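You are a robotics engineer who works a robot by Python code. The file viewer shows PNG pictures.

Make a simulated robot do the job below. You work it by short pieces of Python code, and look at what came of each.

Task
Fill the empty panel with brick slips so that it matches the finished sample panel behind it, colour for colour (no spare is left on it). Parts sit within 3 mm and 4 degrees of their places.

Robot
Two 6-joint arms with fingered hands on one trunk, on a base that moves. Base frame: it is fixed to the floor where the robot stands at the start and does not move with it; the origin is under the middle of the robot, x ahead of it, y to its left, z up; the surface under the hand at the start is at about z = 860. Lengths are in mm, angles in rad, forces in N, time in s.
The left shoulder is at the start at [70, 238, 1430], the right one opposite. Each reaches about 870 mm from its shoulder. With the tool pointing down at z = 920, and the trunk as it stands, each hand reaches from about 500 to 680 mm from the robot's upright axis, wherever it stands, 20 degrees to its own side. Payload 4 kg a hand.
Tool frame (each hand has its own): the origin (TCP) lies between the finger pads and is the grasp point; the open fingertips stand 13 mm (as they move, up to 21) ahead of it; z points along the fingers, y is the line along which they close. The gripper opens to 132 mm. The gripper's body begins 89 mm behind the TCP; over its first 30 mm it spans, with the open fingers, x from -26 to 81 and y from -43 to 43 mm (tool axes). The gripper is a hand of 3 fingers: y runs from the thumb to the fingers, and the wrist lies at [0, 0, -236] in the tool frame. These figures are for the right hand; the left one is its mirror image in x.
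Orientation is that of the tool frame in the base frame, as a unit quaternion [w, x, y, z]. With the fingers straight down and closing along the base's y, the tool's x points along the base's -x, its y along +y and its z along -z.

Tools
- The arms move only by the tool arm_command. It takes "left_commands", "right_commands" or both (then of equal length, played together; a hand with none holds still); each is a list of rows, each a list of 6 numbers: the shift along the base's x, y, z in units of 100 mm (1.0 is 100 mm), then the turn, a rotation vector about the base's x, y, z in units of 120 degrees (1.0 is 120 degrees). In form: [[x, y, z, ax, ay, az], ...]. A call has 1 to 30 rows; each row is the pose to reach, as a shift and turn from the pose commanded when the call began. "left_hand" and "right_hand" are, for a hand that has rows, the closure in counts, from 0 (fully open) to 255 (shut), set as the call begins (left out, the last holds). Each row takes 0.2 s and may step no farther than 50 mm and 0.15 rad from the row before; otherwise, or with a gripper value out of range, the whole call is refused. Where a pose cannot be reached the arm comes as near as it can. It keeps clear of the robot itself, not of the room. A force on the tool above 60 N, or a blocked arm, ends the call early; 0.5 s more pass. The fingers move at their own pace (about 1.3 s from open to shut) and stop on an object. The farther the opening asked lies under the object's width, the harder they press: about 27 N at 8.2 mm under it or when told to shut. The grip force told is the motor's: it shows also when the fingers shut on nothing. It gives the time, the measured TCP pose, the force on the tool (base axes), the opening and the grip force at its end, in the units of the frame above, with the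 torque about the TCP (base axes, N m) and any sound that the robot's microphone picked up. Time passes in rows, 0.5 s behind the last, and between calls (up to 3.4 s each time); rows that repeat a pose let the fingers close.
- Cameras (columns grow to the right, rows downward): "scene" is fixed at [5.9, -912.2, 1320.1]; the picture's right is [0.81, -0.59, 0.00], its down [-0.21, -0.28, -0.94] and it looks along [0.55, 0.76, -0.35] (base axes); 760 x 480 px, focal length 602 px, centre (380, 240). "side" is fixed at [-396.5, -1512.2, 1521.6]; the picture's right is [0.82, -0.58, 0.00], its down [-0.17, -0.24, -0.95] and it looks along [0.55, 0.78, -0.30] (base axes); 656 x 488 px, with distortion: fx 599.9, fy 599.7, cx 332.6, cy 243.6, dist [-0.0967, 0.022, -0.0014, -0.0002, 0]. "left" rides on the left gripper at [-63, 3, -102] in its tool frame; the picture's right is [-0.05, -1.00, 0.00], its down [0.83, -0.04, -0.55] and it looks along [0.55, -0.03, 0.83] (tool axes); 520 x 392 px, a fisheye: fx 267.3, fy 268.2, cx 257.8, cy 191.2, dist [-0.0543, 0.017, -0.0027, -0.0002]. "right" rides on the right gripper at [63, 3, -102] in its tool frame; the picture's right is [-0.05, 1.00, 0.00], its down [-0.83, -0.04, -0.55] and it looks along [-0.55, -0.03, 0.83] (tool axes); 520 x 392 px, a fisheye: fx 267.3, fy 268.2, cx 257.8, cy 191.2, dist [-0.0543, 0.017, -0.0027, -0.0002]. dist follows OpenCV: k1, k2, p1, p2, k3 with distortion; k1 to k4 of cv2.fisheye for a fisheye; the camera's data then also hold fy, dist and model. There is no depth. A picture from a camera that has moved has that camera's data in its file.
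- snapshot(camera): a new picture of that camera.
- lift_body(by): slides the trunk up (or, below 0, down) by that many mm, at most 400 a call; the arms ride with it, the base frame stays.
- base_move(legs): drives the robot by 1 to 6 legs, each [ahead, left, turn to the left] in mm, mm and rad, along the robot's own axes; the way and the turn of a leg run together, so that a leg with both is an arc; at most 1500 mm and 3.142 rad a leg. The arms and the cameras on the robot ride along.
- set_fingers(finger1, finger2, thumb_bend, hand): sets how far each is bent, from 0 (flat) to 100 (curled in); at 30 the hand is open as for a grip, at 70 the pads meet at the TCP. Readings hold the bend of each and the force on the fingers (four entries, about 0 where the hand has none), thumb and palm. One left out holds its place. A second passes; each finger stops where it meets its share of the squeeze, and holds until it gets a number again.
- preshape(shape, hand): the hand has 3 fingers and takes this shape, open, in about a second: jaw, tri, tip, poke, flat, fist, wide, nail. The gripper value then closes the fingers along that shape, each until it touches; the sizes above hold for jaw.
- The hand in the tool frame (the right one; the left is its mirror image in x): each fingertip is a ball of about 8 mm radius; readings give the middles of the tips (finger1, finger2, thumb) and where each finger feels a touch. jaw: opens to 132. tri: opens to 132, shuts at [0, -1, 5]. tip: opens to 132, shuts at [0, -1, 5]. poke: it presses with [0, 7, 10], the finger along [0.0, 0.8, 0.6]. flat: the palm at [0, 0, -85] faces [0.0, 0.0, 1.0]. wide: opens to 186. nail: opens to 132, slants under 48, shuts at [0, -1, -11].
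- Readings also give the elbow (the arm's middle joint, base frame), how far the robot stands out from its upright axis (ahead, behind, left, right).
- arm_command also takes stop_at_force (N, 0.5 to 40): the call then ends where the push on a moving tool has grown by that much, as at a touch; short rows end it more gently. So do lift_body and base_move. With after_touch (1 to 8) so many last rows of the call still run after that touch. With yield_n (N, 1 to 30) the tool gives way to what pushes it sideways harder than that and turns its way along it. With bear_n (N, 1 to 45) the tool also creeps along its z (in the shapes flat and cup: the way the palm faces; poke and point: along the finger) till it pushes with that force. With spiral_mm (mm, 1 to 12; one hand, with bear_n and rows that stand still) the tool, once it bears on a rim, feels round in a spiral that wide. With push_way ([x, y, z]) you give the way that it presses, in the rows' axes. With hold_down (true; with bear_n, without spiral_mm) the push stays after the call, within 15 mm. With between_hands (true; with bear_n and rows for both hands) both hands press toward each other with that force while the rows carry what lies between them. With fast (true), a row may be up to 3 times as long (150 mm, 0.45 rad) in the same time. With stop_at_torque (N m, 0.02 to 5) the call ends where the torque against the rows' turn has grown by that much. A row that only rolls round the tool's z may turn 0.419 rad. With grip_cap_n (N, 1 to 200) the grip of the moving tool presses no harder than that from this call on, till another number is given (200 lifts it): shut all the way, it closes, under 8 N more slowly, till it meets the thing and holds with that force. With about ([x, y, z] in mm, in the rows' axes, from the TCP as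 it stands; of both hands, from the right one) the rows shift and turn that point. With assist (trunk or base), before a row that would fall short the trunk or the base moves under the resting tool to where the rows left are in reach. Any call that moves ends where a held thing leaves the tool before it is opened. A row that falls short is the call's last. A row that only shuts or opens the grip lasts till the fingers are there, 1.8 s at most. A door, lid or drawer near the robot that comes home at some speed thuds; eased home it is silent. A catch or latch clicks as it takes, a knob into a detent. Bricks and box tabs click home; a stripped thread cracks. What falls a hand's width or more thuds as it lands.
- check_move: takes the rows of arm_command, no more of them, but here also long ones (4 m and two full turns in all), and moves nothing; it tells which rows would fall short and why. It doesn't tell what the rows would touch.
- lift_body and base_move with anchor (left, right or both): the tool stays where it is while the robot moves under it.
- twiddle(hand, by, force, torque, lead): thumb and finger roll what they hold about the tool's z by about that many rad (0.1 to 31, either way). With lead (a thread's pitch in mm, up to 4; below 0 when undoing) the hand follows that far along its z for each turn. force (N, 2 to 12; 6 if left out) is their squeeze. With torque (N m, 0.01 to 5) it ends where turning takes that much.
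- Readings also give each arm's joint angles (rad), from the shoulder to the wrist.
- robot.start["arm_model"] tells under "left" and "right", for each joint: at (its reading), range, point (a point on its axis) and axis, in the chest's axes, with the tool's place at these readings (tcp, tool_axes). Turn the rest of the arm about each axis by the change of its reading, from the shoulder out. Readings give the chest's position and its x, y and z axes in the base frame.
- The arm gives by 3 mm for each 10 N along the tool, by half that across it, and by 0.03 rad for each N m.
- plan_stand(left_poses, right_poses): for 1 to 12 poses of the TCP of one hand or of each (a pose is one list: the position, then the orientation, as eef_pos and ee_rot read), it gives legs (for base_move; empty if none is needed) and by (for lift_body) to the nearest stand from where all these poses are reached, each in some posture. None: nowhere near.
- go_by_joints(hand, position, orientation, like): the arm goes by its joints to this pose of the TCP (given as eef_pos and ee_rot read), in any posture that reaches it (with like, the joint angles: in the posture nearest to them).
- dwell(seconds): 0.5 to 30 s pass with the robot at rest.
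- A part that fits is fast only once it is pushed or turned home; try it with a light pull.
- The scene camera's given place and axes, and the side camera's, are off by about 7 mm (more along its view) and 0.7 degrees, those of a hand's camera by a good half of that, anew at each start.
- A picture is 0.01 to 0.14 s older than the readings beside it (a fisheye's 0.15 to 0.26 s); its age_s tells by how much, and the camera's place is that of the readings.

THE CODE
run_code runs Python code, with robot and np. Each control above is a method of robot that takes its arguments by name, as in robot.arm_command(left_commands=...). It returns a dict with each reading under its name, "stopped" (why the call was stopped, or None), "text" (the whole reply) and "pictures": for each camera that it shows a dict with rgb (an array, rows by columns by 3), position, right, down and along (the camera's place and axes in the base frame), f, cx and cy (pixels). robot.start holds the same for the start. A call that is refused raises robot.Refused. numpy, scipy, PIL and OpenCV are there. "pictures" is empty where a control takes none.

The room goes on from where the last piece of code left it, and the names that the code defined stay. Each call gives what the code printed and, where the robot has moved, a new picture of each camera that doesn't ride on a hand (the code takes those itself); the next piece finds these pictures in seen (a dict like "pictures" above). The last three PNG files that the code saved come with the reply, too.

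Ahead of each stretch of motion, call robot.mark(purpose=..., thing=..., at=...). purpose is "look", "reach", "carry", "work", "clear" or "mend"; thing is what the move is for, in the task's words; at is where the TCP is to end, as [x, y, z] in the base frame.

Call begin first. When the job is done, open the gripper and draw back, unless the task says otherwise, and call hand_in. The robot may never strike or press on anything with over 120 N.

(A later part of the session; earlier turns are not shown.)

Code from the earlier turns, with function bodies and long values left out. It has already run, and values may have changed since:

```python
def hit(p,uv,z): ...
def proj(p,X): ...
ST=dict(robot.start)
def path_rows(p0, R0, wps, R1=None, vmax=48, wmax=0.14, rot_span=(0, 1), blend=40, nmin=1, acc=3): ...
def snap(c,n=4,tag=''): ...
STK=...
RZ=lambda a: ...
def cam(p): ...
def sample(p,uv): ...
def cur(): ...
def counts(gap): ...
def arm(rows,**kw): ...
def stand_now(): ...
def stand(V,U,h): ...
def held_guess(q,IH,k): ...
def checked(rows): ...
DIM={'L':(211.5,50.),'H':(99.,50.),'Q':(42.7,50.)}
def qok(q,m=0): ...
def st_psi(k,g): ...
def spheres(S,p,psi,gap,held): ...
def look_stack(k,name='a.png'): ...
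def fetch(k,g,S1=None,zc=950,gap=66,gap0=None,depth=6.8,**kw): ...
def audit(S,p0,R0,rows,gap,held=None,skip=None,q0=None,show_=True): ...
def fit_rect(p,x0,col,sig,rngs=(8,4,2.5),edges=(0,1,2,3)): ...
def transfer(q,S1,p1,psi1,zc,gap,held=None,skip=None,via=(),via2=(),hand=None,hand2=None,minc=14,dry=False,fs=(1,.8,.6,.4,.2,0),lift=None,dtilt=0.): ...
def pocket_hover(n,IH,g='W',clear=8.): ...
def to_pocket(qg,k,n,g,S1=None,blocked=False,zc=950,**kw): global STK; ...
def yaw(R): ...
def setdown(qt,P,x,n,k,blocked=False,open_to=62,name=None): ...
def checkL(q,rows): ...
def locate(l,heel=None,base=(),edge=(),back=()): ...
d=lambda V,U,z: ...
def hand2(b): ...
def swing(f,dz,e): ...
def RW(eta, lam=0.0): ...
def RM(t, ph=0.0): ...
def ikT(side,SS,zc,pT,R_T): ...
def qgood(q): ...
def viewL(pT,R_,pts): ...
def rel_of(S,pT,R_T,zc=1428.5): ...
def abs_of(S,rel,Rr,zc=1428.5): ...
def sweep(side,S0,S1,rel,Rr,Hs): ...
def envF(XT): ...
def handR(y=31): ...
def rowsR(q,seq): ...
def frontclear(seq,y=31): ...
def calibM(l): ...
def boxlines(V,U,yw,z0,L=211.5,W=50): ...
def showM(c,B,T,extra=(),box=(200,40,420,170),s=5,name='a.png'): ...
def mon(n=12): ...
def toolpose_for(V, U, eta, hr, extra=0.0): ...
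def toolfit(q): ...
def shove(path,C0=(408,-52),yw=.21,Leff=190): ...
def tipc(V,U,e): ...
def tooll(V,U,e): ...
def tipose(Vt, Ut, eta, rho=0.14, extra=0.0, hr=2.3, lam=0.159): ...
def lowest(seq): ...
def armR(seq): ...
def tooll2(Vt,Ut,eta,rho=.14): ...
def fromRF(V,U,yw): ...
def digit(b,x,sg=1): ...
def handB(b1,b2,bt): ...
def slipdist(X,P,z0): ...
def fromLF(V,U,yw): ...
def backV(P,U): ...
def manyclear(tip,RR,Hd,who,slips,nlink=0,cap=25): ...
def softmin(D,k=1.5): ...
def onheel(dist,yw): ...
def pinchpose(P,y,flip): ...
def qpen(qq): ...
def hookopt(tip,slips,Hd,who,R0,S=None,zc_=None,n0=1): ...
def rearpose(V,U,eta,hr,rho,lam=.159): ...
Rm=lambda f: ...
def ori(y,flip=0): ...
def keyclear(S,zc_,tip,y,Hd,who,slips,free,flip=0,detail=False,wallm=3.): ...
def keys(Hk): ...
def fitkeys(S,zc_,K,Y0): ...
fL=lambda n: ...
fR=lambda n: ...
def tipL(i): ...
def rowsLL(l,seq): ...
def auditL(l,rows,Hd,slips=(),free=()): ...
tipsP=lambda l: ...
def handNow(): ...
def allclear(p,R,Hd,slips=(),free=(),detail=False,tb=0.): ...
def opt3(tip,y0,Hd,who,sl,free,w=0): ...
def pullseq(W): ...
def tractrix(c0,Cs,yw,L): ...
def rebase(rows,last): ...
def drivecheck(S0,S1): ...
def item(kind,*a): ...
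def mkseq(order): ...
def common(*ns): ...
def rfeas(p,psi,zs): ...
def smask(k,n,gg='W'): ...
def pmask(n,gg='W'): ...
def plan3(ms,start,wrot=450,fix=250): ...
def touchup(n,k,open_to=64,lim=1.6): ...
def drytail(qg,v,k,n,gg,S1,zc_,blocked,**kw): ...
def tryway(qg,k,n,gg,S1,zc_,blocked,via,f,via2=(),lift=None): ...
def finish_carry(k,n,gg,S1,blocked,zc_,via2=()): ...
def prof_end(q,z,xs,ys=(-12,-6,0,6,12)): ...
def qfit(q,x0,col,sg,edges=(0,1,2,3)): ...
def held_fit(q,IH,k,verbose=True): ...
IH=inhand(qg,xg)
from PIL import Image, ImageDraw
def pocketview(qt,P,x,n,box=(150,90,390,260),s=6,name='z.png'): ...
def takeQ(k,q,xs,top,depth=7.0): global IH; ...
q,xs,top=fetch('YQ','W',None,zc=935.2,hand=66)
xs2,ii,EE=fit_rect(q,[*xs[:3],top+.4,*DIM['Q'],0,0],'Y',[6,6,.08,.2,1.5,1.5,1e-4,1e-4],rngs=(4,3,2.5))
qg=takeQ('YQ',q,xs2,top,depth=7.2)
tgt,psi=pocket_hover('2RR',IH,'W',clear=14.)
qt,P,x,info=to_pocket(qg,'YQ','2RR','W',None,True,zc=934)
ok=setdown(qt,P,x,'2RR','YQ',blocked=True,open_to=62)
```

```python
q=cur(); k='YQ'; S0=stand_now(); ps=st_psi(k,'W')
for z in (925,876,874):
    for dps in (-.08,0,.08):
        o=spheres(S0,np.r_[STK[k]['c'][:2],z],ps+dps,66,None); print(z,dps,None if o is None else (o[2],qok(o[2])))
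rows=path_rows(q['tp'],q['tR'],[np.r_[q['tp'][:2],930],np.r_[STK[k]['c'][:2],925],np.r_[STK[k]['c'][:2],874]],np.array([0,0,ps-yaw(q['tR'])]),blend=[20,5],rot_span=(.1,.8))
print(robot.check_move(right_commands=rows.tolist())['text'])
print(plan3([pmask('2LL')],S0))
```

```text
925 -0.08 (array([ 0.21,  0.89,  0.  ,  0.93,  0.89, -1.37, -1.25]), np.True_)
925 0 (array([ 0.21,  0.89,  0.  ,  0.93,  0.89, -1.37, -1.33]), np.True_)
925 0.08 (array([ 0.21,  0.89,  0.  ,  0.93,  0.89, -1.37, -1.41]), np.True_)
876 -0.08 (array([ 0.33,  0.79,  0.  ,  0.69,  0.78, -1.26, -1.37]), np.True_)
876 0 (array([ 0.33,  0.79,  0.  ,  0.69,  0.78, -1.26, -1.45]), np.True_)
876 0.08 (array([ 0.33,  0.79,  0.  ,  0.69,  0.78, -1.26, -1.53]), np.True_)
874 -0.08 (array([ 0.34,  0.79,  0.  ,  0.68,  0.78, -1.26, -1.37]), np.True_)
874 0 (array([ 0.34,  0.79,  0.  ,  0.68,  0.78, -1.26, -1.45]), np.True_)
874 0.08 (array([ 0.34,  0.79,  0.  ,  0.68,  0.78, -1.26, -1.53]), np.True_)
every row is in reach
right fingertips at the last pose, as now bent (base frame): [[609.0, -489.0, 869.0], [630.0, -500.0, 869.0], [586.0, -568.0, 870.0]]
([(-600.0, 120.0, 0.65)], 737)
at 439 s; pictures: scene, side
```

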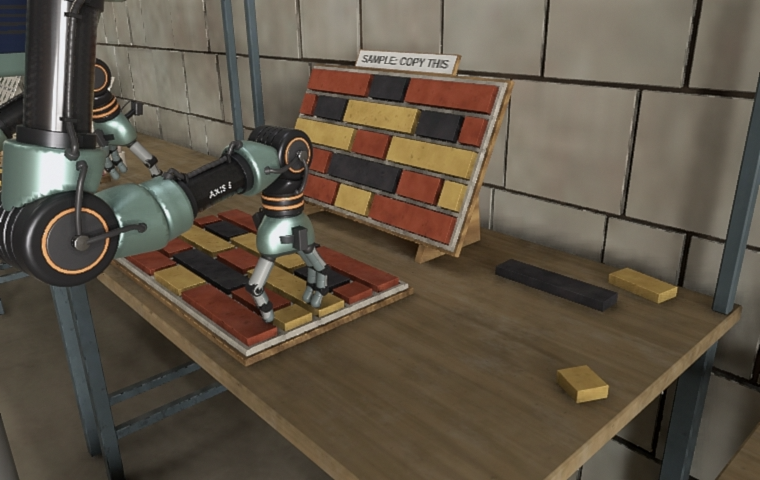

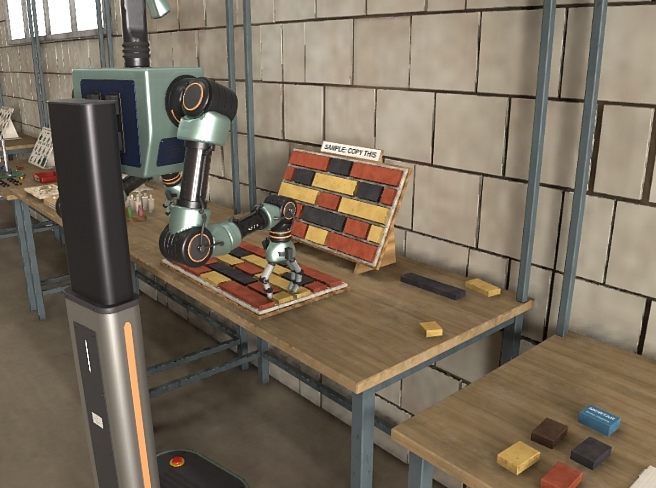

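```python
q,xs,top=fetch('YQ','W',None,zc=928,hand=66)
xs2,ii,EE=fit_rect(q,[*xs[:3],top+.4,*DIM['Q'],0,0],'Y',[6,6,.08,.2,1.5,1.5,1e-4,1e-4],rngs=(4,3,2.5)); print(xs2[:6],ii)
```

```text
clearance (25.0, 'panel')
right t 442.7 pos [ 602.1 -527.8  918.3] yaw 1.141 tilt [-4.33 -1.1 ] F [0.2, 0.1, 1.1] T [0.0, -0.01, -0.02] gap 65.3 grip 0.1 q [0.194, 0.887, 0.0, 0.969, 0.885, -1.379, -1.304] stop None
YQ [ 601.29 -531.78    1.19  882.19] moved [-1.31 -0.4   0.06] dz 2.6 [(0, 16, -0.87, 0.87), (1, 14, 0.13, 0.13), (2, 16, -0.25, 0.25), (3, 14, 0.16, 0.19)]
[ 601.82 -532.13    1.2   880.01   44.54   50.59] [(0, 16, -0.03, 0.13), (1, 14, -0.03, 0.16), (2, 16, -0.04, 0.13), (3, 14, -0.04, 0.18)]
at 443 s; pictures: scene, side, a.png
```

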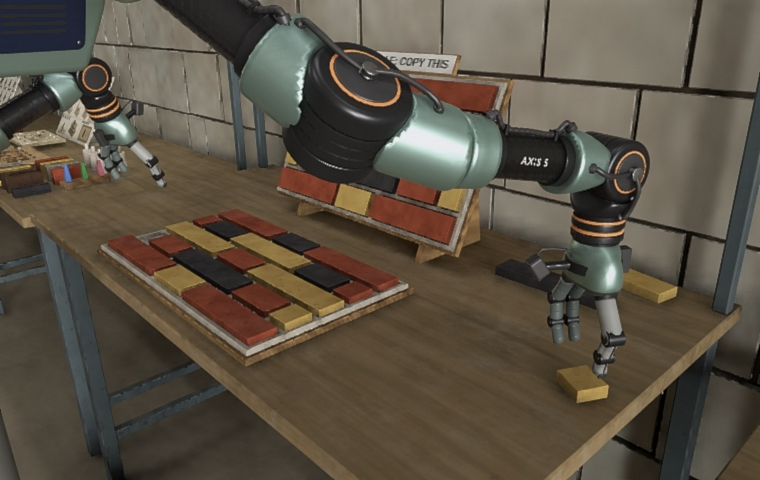

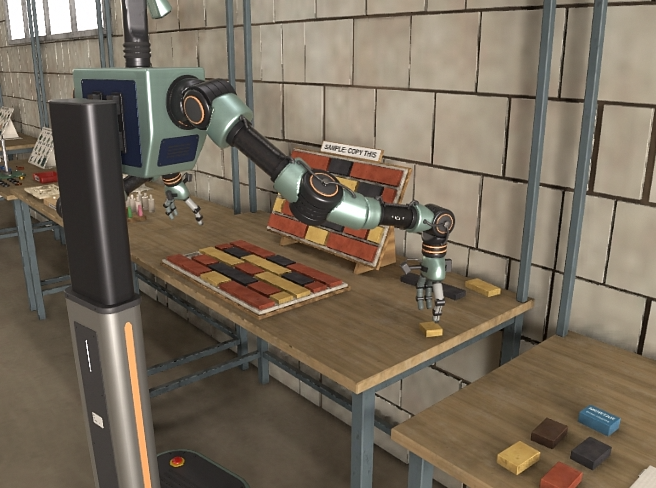

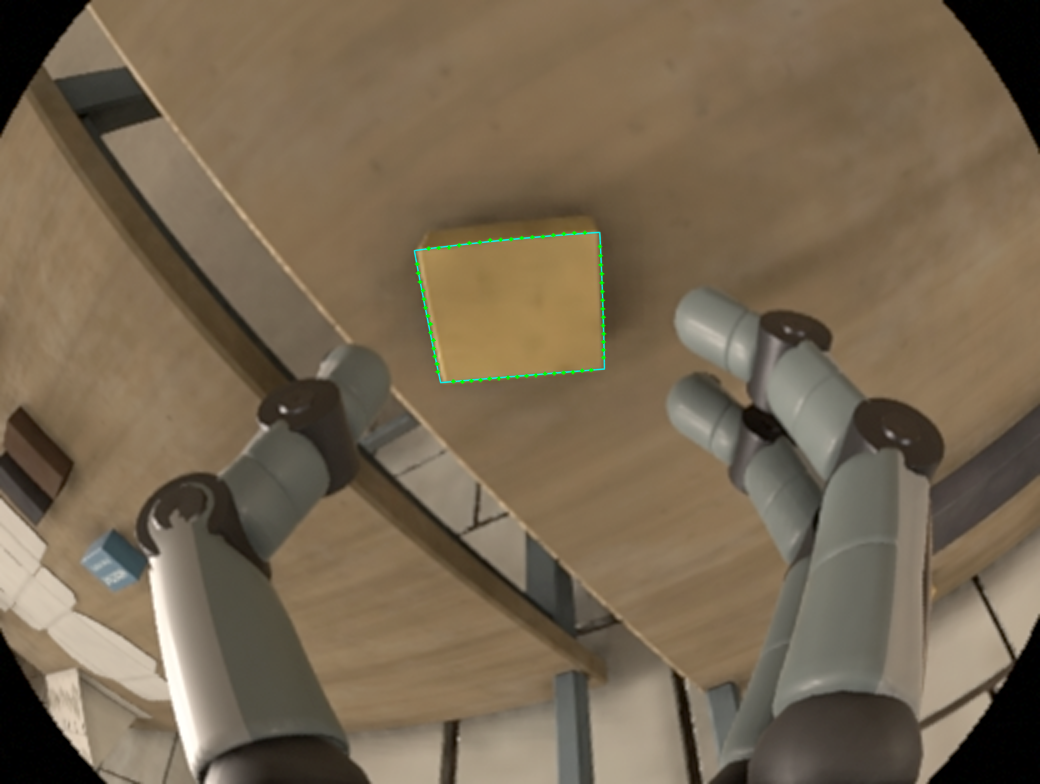

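```python
xs2[4:6]=DIM['Q']; xs2[:2]=(xs2[:2]*2+xs[:2])/3
qg=takeQ('YQ',q,xs2,top,depth=7.0)
for s in [(-600,120,.65),(-540,-40,.95),(-560,40,.8),(-520,-140,1.05)]:
    S1=stand(*s); print(s); drivecheck(stand_now(),S1)
    print([(f,tryway(qg,'YQ','2LL','W',S1,934,True,[],f)) for f in (1,.8,.6,.4,.2,0)])
```

```text
grasp shift [ -0.84  -4.29 -41.22] 0.054
right t 443.9 pos [ 601.7 -534.7  877.9] yaw 1.194 tilt [-3.56  2.71] F [-1.1, -0.2, -0.2] T [0.03, 0.0, 0.05] gap 65.3 grip 0.0 q [0.295, 0.805, 0.0, 0.749, 0.803, -1.281, -1.477] stop None
right t 445.0 pos [ 601.6 -535.1  877.8] yaw 1.194 tilt [-3.93  0.75] F [-0.1, 0.6, 0.7] T [0.0, -0.02, 0.01] gap 45.2 grip 26.9 q [0.295, 0.805, 0.0, 0.75, 0.803, -1.281, -1.477] stop None
in hand [ 2.99  1.4  -7.3 ] yaw 0.0080 [(0, 13, -0.09, 0.14), (2, 16, -0.04, 0.14), (3, 6, -0.06, 0.28)] tips [[12.3, 30.9, 4.9], [-12.0, 30.9, 4.2], [0.0, -29.3, 3.1]] [12.8, 12.4, 0.0, 0.1, 25.1, 0.1]
refit in hand [-0.48  0.41 -3.54] yaw 0.0072 [(1, 8, -0.07, 0.27), (2, 16, -0.02, 0.15), (3, 8, -0.1, 0.16)]
(-600, 120, 0.65)
base ok True left {}
[(1, (25.0, 'panel')), (0.8, (25.0, 'panel')), (0.6, (25.0, 'panel')), (0.4, (25.0, 'panel')), (0.2, (25.0, 'panel')), (0, (25.0, 'panel'))]
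(-540, -40, 0.95)
base ok True left {}
[(1, (25.0, 'panel')), (0.8, (25.0, 'panel')), (0.6, (25.0, 'panel')), (0.4, (25.0, 'panel')), (0.2, (25.0, 'panel')), (0, (2.6, 'sample'))]
(-560, 40, 0.8)
base ok True left {}
[(1, (25.0, 'panel')), (0.8, (25.0, 'panel')), (0.6, (25.0, 'panel')), (0.4, (25.0, 'panel')), (0.2, (25.0, 'panel')), (0, (25.0, 'panel'))]
(-520, -140, 1.05)
base ok True left {}
[(1, (25.0, 'panel')), (0.8, (25.0, 'panel')), (0.6, (25.0, 'panel')), (0.4, (25.0, 'panel')), (0.2, (16.9, 'sample')), (0, (-17.6, 'sample'))]
at 445 s; pictures: scene, side, a.png
```

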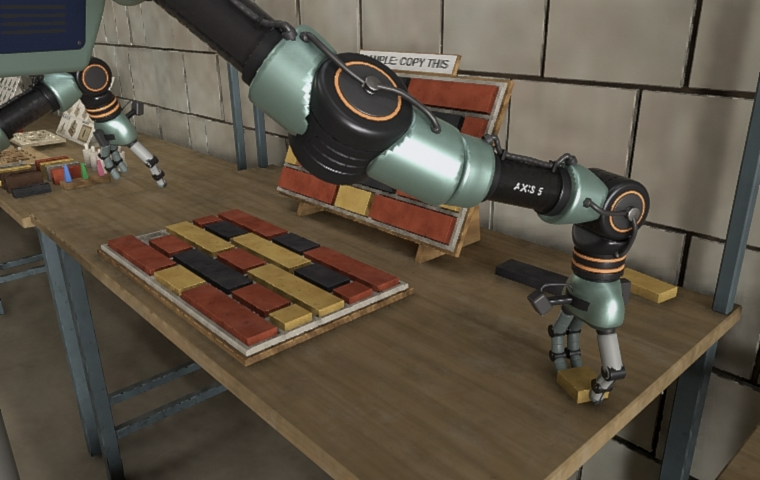

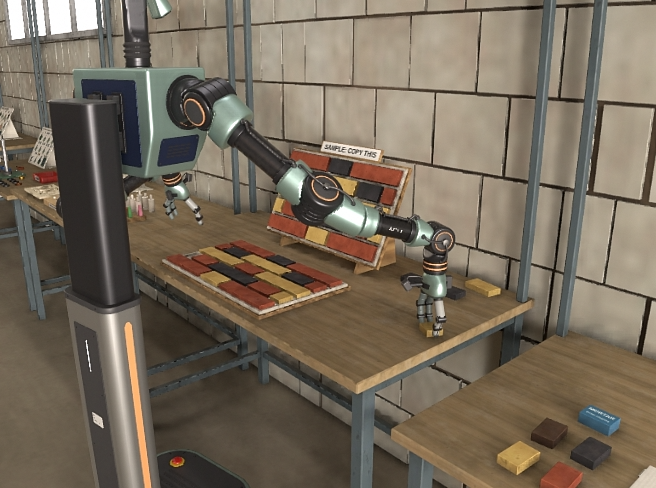

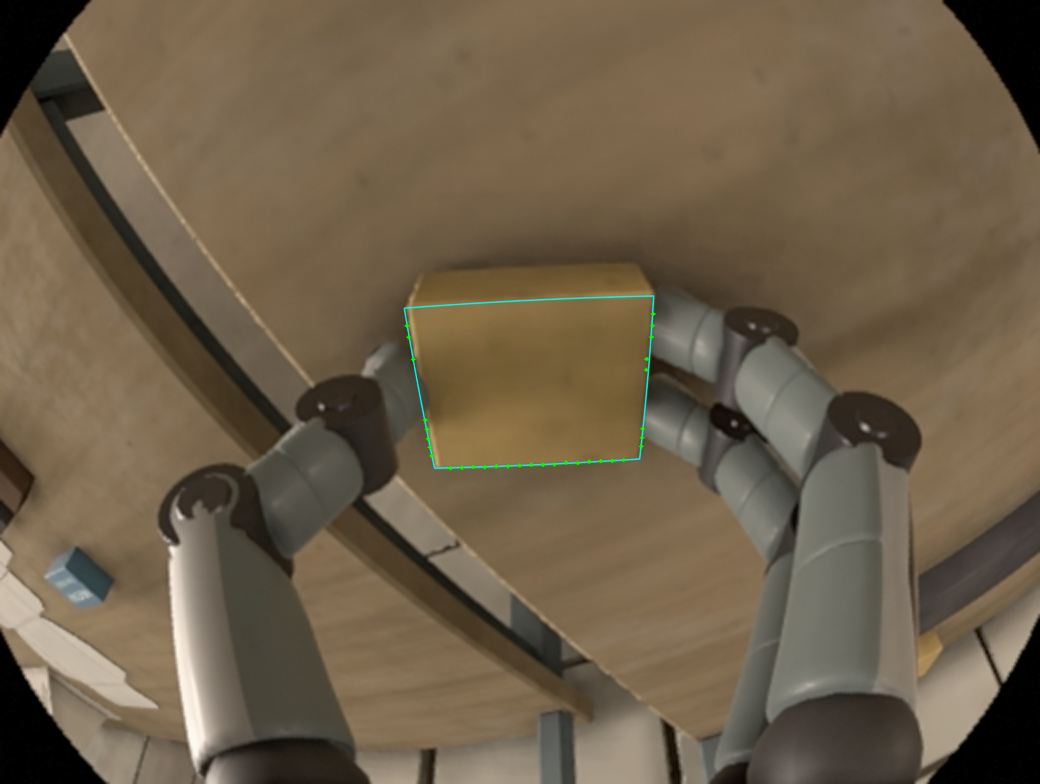

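```python
IH[0][:]=[-.7,.5,-2.6]
S1=stand(-540,-40,.95)
qt,P,x,info=to_pocket(qg,'YQ','2LL','W',S1,True,zc=934,fs=(.8,))
print(info['sd'][:3]); pocketview(qt,P,x,'2LL')
```

```text
clearance (25.0, 'panel') share before the drive 0.8
right t 446.6 pos [ 597.9 -481.6  933.8] yaw 1.072 tilt [-4.37 -0.95] F [0.3, 0.1, 0.0] T [0.04, 0.01, -0.04] gap 35.7 grip 0.0 q [0.103, 0.892, 0.0, 1.203, 0.895, -1.442, -1.058] stop stopped in row 6 (right hand): the held thing left the tool; the commanded pose is now the measured one
TEXT ['stopped in row 6 (right hand): the held thing left the tool; the commanded pose is now the measured one']
Traceback (most recent call last):
  File "code268", line 3, in <module>
    qt,P,x,info=to_pocket(qg,'YQ','2LL','W',S1,True,zc=934,fs=(.8,))
                ~~~~~~~~~^^^^^^^^^^^^^^^^^^^^^^^^^^^^^^^^^^^^^^^^^^^
  File "code82", line 11, in to_pocket
    try: transfer(qg,S1,tgt,psi,zc,held[1]-5,held,**kw)
         ~~~~~~~~^^^^^^^^^^^^^^^^^^^^^^^^^^^^^^^^^^^^^^
  File "code63", line 26, in transfer
    if held: assert ST['right_grasp_force']>12 and ST['right_finger_gap']>held[1]-9,'grip lost'
                    ^^^^^^^^^^^^^^^^^^^^^^^^^^^^^^^^^^^^^^^^^^^^^^^^^^^^^^^^^^^^^^^
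AssertionError: grip lost
at 447 s; pictures: scene, side
```

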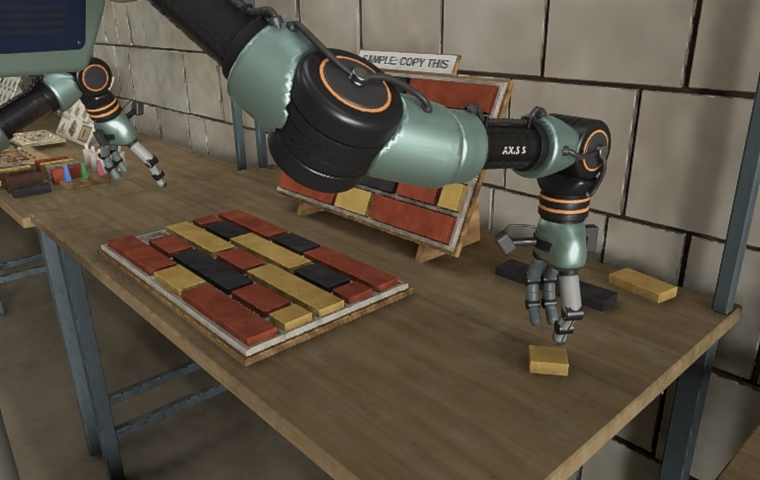

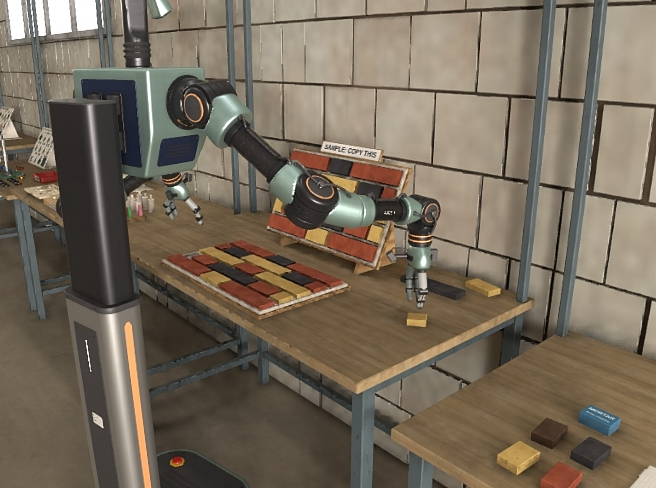

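```python
q=cur(); print(q['tp'],yaw(q['tR']),ST['right_fingertips'])
Image.fromarray(np.clip(q['rgb'],0,255).astype(np.uint8)).resize((1560,1176),Image.BICUBIC).save('a.png')
sc=snap('scene',3); Image.fromarray(np.clip(sc['rgb'],0,255).astype(np.uint8)).crop((490,300,620,400)).resize((1040,800),Image.BICUBIC).save('b.png')
print(STK['YQ']['n'])
```

```text
[ 598.17 -481.61  933.97] 1.070860004140263 [[12.5, 26.2, 5.1], [-12.1, 25.8, 5.7], [-0.8, -27.0, 3.9]]
0
at 447 s; pictures: a.png, b.png
```

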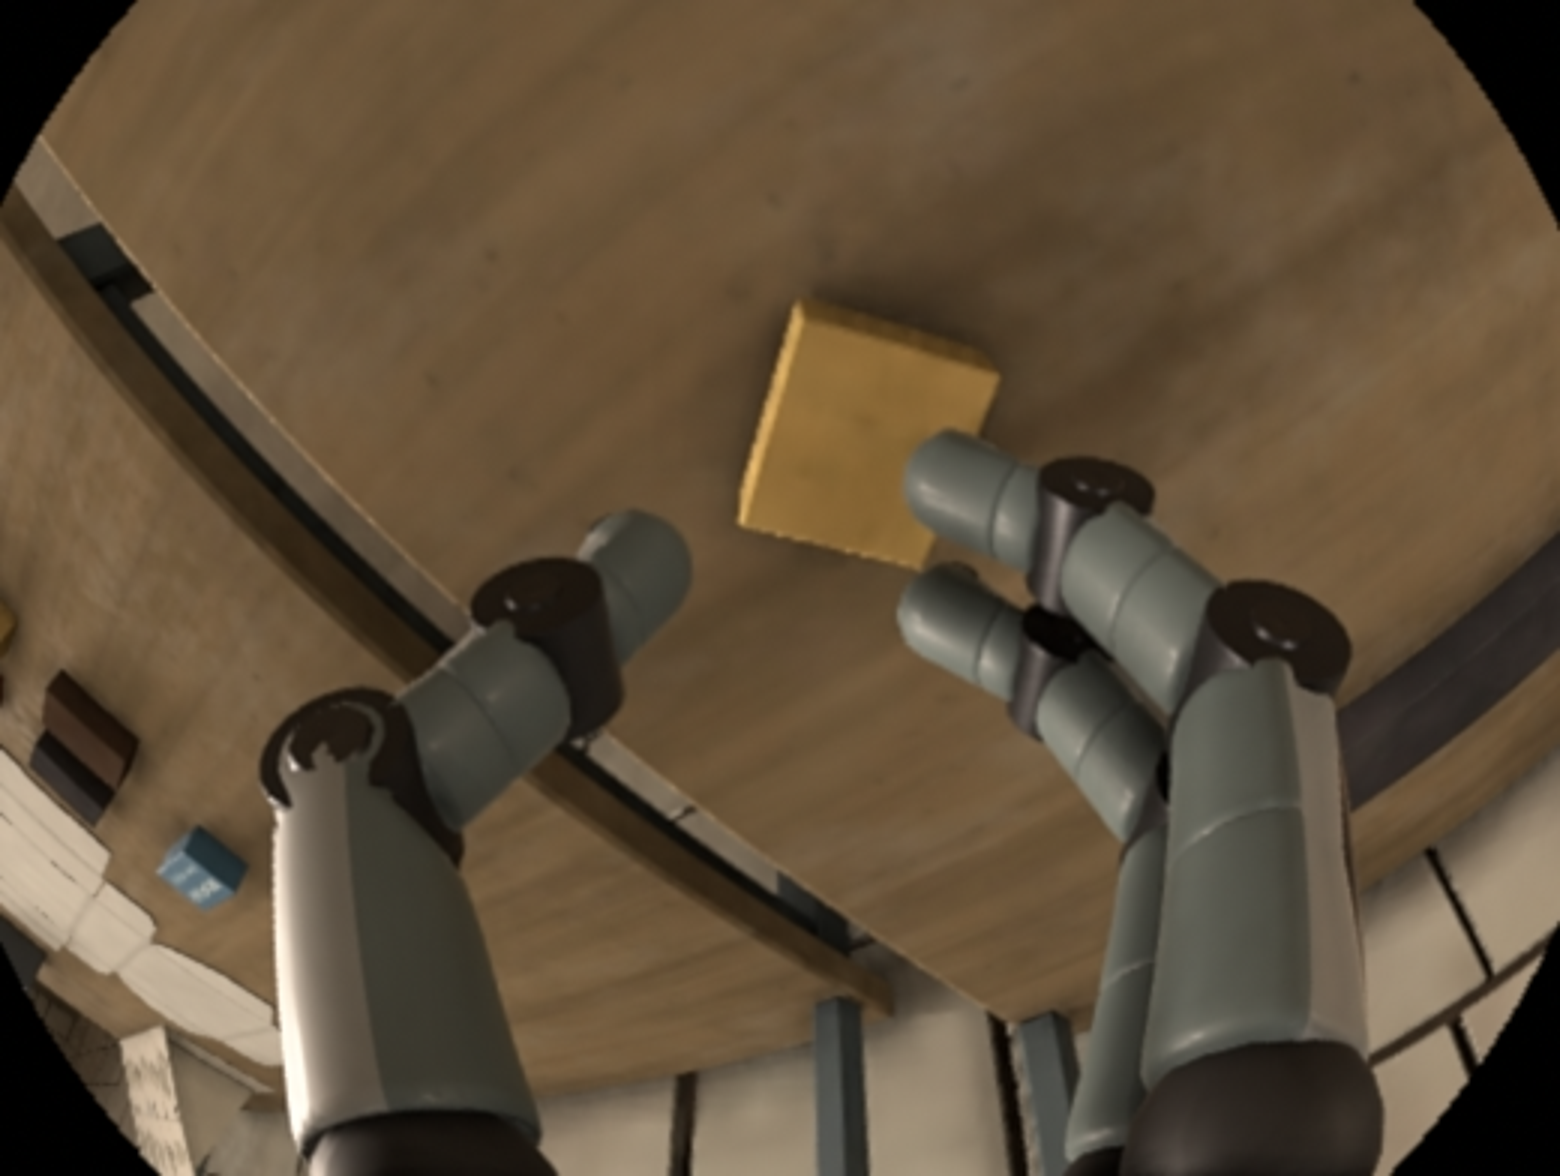

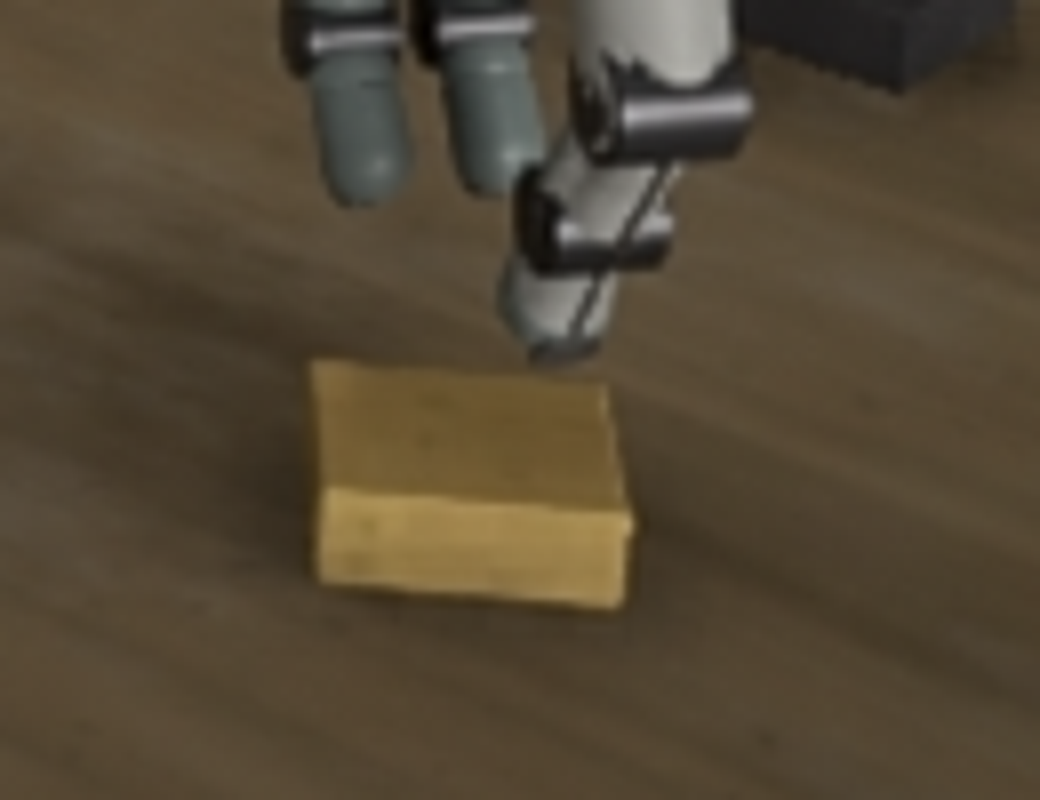

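```python
cs=np.array([(800,325),(998,375),(920,568),(738,523)])/3-1/3
C=np.array([hit(q,u[0],u[1],879.6) if hit.__code__.co_argcount>=4 else hit(q,u,879.6) for u in cs]).reshape(4,-1); print(C,[np.linalg.norm(C[i]-C[(i+1)%4]) for i in range(4)])
```

```text
[[ 580.26 -468.91  879.6 ]
 [ 609.64 -438.76  879.6 ]
 [ 643.35 -474.28  879.6 ]
 [ 611.7  -503.61  879.6 ]] [np.float64(42.101727286468275), np.float64(48.966336768776216), np.float64(43.150225742213415), np.float64(46.818072649155326)]
at 447 s; pictures: none, as the robot has not moved
```

```python
qd=cam(snap('right',24))
xd,ii,EE=fit_rect(qd,[*C.mean(0)[:2],-0.82,879.8,*DIM['Q'],0,0],'Y',[4,4,.08,.2,1.5,1.5,1e-4,1e-4],rngs=(6,3,2.5)); print(xd[:6],ii)
x0=held_guess(qg,IH,'YQ'); xg,ig,Eg=qfit(qg,x0,'Y',[3,3,.04,1.,.01,.01,1e-4,1e-4],(1,2,3))
def face(q,x,m=30,s=8,rot=0):
    a=np.arange(-m*s,m*s)/s; A,B=np.meshgrid(a,a); R=RZ(x[2]+rot)
    X=np.array([x[0],x[1],x[3]])+A[...,None]*R[:,0]-B[...,None]*R[:,1]
    return sample(q,proj(q,X.reshape(-1,3))).reshape(*A.shape,3)
from scipy.ndimage import gaussian_filter
def enh(F):
    L=F.mean(2); D=(gaussian_filter(L,3)/gaussian_filter(L,30)-1); return np.clip(128+D*2500,0,255)
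F0=face(qg,xg); F1=face(qd,xd)
top_=np.hstack([F0,F1]); bot=np.hstack([enh(F0),enh(F1)])[...,None].repeat(3,2)
Image.fromarray(np.clip(np.vstack([top_*1.3,bot]),0,255).astype(np.uint8)).save('a.png')
Image.fromarray(np.clip(qd['rgb']*1.3,0,255).astype(np.uint8)).crop((230,85,350,205)).resize((1080,1080),Image.LANCZOS).save('b.png')
```

```text
[ 609.9  -471.57   -0.82  879.81   45.7    49.93] [(0, 3, -0.07, 0.07), (1, 15, -0.0, 0.4), (2, 16, -0.05, 0.06), (3, 15, -0.02, 0.06)]
at 447 s; pictures: a.png, b.png
```

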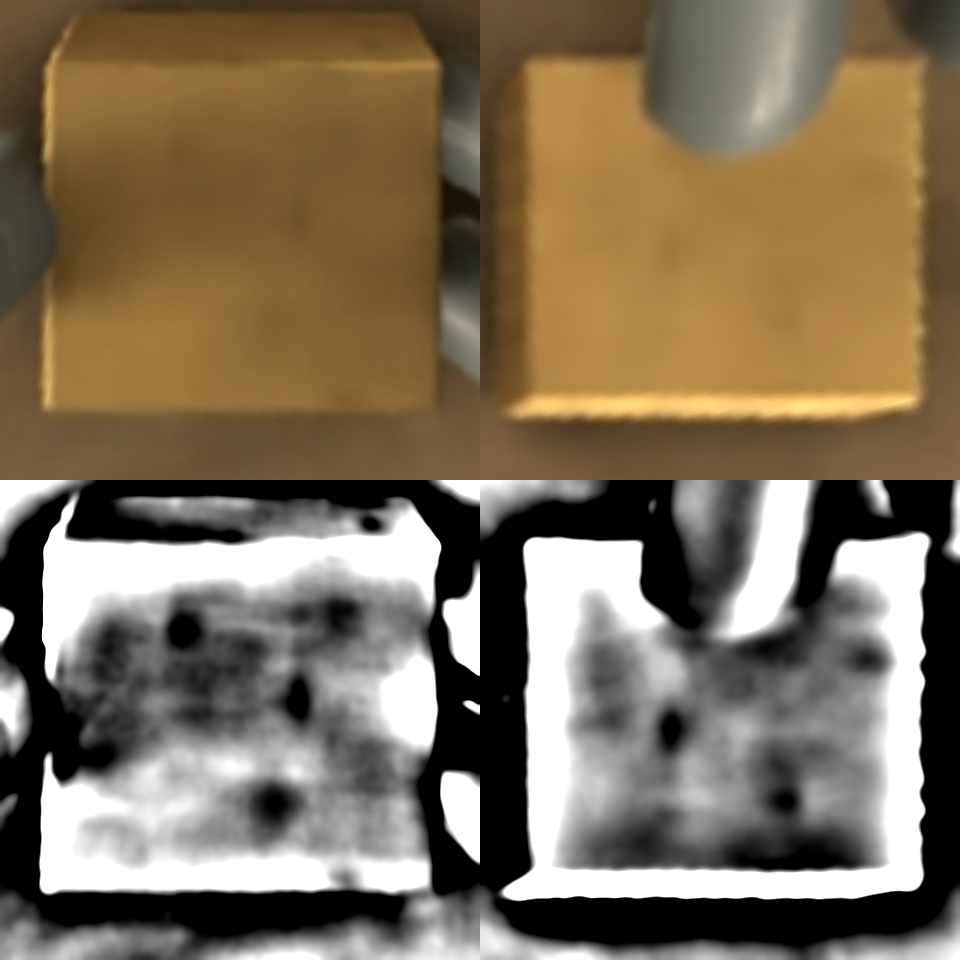

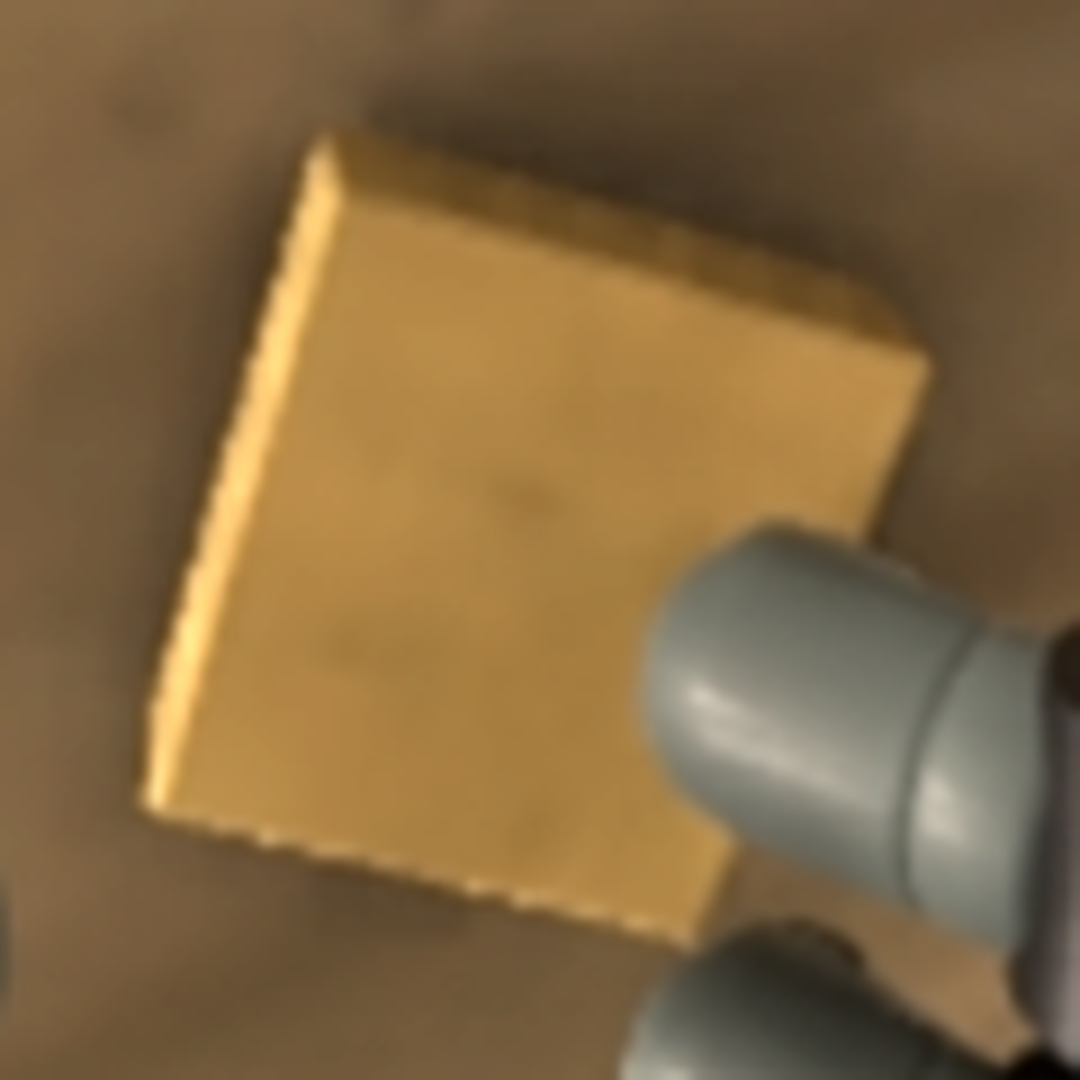

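```python
STK['YQ']['n']=1; STK['YQ']['c']=np.array([610.6,-470.9,-0.82])
robot.mark(purpose='mend',thing='yellow quarter brick slip that slipped onto the table',at=[611,-471,876])
q=cur()
rows=path_rows(q['tp'],q['tR'],[np.r_[STK['YQ']['c'][:2],916]],np.array([0,0,-0.82-yaw(q['tR'])]),wmax=.148)
print(len(rows)); audit(stand_now(),q['tp'],q['tR'],rows,66,None,'YQ')
o=spheres(stand_now(),np.r_[STK['YQ']['c'][:2],875],-0.82,66,None); print(o[2],qok(o[2]))
arm(checked(rows),right_hand=counts(66))
q,xs,top=look_stack('YQ')
xs2,ii,EE=fit_rect(q,[*xs[:3],top+.4,*DIM['Q'],0,0],'Y',[6,6,.08,.2,1.5,1.5,1e-4,1e-4],rngs=(4,3,2.5)); print(xs2[:6],ii)
```

```text
15
audit {} q [ 0.21  0.8   0.    1.06  0.8  -1.42  0.76]
[ 0.26  0.73  0.    0.91  0.72 -1.33  0.68] True
right t 450.0 pos [ 611.2 -470.7  915.8] yaw -0.819 tilt [-3.72 -1.47] F [0.4, 1.0, -0.1] T [-0.04, -0.02, 0.0] gap 65.5 grip 0.0 q [0.192, 0.808, 0.0, 1.103, 0.796, -1.438, 0.789] stop None
YQ [ 613.16 -470.45   -0.84  880.12] moved [ 2.56  0.45 -0.02] dz 0.5 [(0, 16, -0.96, 0.96), (1, 14, 0.14, 0.18), (2, 16, -0.54, 0.54), (3, 14, 0.16, 0.2)]
[ 613.4  -470.25   -0.84  880.01   44.32   49.82] [(0, 15, -0.01, 0.2), (1, 14, 0.05, 0.16), (2, 16, -0.13, 0.45), (3, 14, -0.01, 0.17)]
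at 450 s; pictures: scene, side, a.png
```

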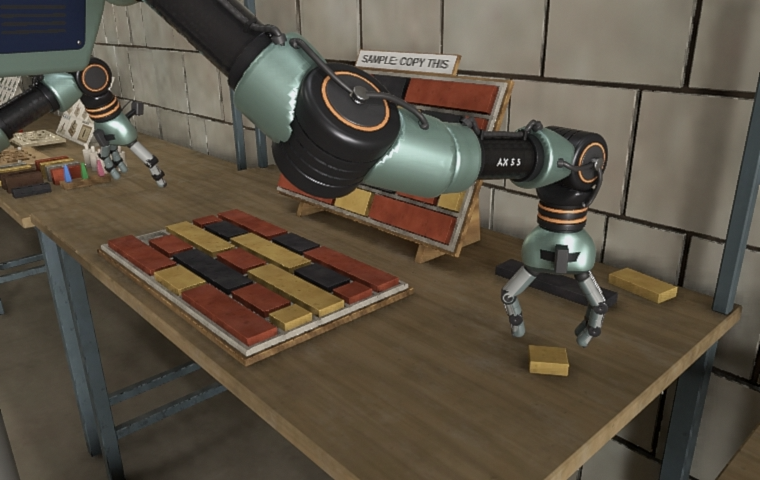

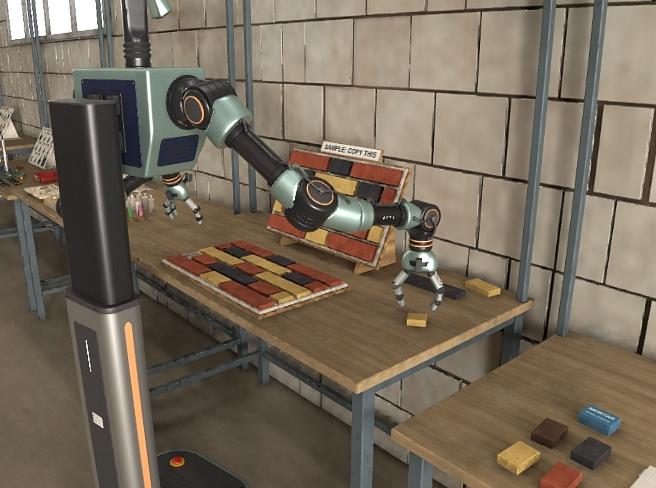

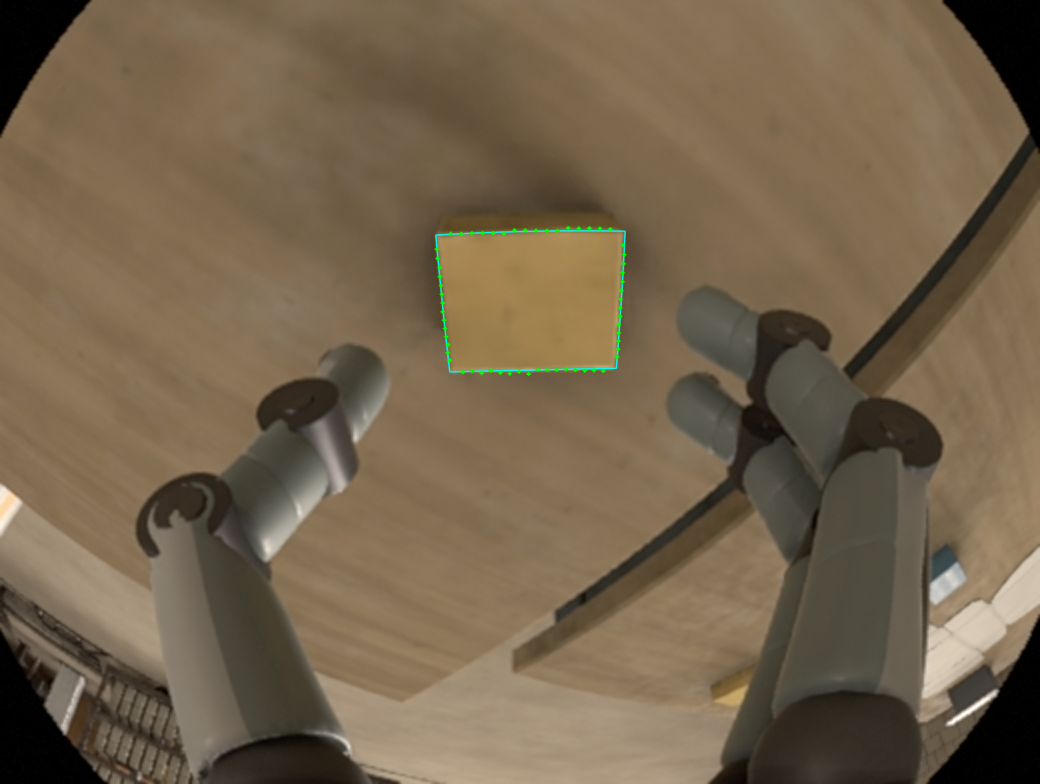

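```python
xs2[4:6]=DIM['Q']; xs2[:2]=(xs2[:2]*2+xs[:2])/3
qg=takeQ('YQ',q,xs2,top,depth=8.8)
for s in [(-540,-40,.95)]:
    S1=stand(*s); print(s); drivecheck(stand_now(),S1)
    print([(f,tryway(qg,'YQ','2LL','W',S1,934,True,[],f)) for f in (1,.8,.6,.4,.2,0)])
```

```text
grasp shift [  1.94   0.47 -39.98] -0.019
right t 451.0 pos [ 613.4 -469.6  875.5] yaw -0.839 tilt [-8.9   0.87] F [-0.2, -0.6, 0.2] T [0.0, -0.02, -0.01] gap 65.5 grip 0.1 q [0.267, 0.726, 0.0, 0.927, 0.716, -1.353, 0.719] stop None
right t 452.3 pos [ 613.3 -469.7  875.4] yaw -0.839 tilt [-8.18 -1.  ] F [0.3, -0.7, -0.8] T [-0.03, 0.0, 0.02] gap 45.3 grip 27.0 q [0.265, 0.726, 0.0, 0.929, 0.716, -1.353, 0.721] stop None
in hand [ 2.15  1.75 -8.04] yaw 0.0198 [(0, 13, -0.12, 0.54), (2, 16, -0.07, 0.41), (3, 6, -0.04, 0.08)] tips [[11.9, 30.6, 4.7], [-11.6, 31.1, 5.0], [-0.4, -29.5, 3.0]] [12.6, 12.8, 0.0, 0.1, 25.5, 0.1]
refit in hand [-1.16  0.86 -4.48] yaw 0.0183 [(1, 9, 0.03, 0.28), (2, 16, -0.05, 0.43), (3, 14, -0.02, 0.18)]
(-540, -40, 0.95)
base ok True left {}
[(1, (25.0, 'panel')), (0.8, (25.0, 'panel')), (0.6, (25.0, 'panel')), (0.4, (25.0, 'panel')), (0.2, (25.0, 'panel')), (0, (3.2, 'sample'))]
at 452 s; pictures: scene, side, a.png
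```

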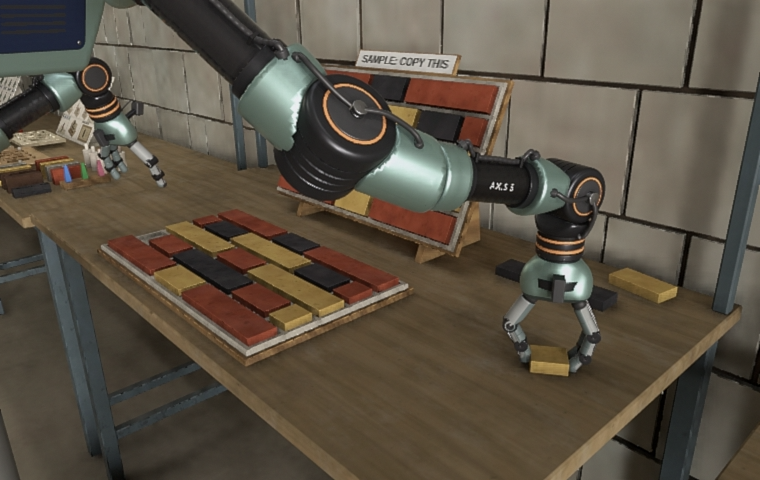

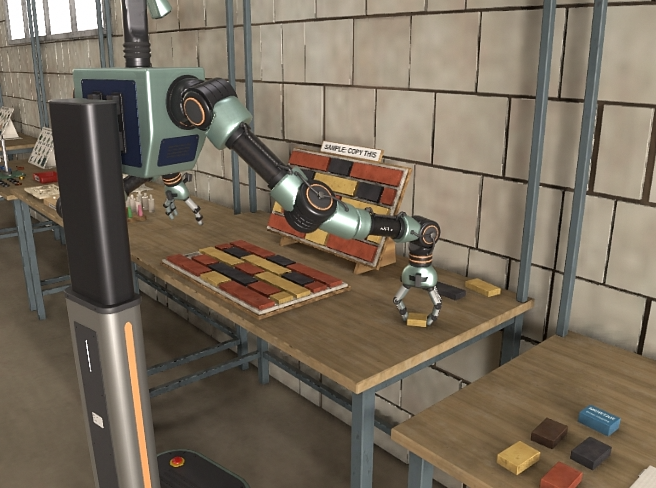

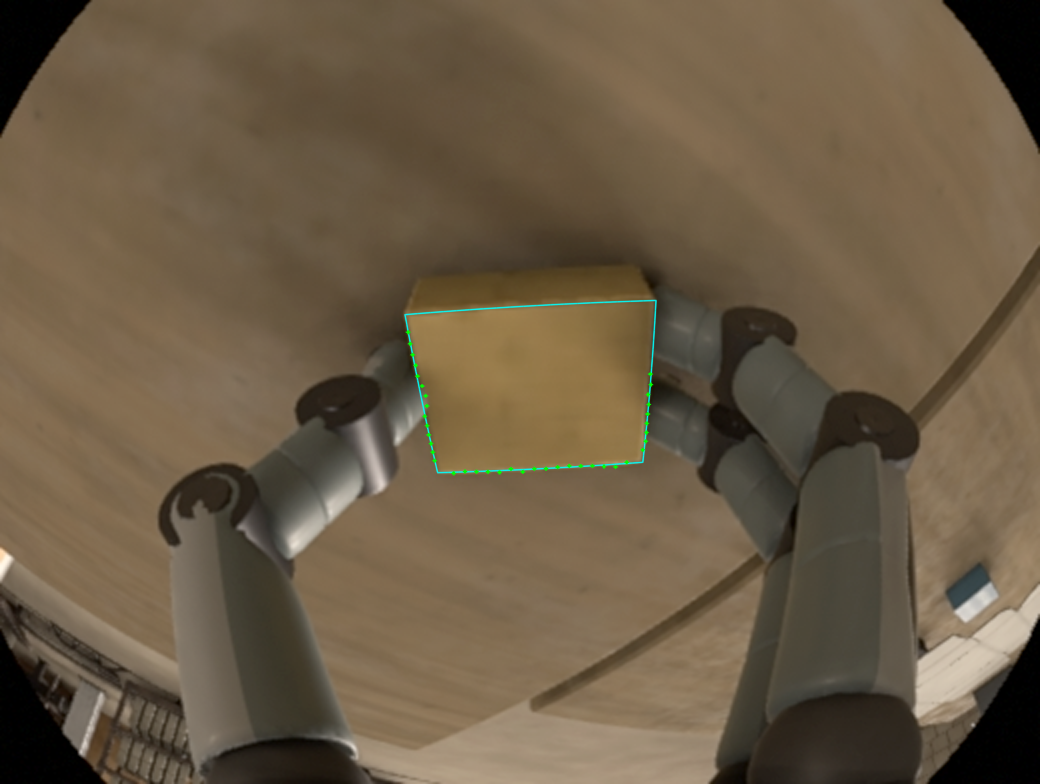

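```python
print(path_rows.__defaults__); path_rows.__defaults__=(None,34,.12,(0,1),40,1,5)
IH[0][:]=[-1.2,.85,-4.2]
qt,P,x,info=to_pocket(qg,'YQ','2LL','W',S1,True,zc=928,fs=(.8,))
print(info['sd'][:3]); pocketview(qt,P,x,'2LL')
```

```text
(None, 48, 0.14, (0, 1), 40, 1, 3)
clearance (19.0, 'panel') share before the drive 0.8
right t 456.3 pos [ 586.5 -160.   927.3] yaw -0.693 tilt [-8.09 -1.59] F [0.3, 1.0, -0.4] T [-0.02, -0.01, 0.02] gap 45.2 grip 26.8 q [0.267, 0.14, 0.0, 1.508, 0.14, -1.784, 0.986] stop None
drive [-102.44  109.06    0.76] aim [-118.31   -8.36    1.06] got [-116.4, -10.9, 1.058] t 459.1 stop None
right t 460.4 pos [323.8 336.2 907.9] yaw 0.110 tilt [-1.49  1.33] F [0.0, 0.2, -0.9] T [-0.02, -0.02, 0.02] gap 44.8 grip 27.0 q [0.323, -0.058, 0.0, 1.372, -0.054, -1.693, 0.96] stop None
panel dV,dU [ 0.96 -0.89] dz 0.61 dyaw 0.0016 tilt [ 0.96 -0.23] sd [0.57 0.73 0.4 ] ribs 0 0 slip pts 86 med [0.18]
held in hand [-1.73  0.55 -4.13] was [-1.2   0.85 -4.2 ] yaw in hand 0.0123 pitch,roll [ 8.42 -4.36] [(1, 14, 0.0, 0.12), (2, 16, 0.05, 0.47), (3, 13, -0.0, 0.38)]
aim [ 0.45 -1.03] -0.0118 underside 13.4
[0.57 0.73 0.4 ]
at 460 s; pictures: scene, side, b.png, z.png
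```

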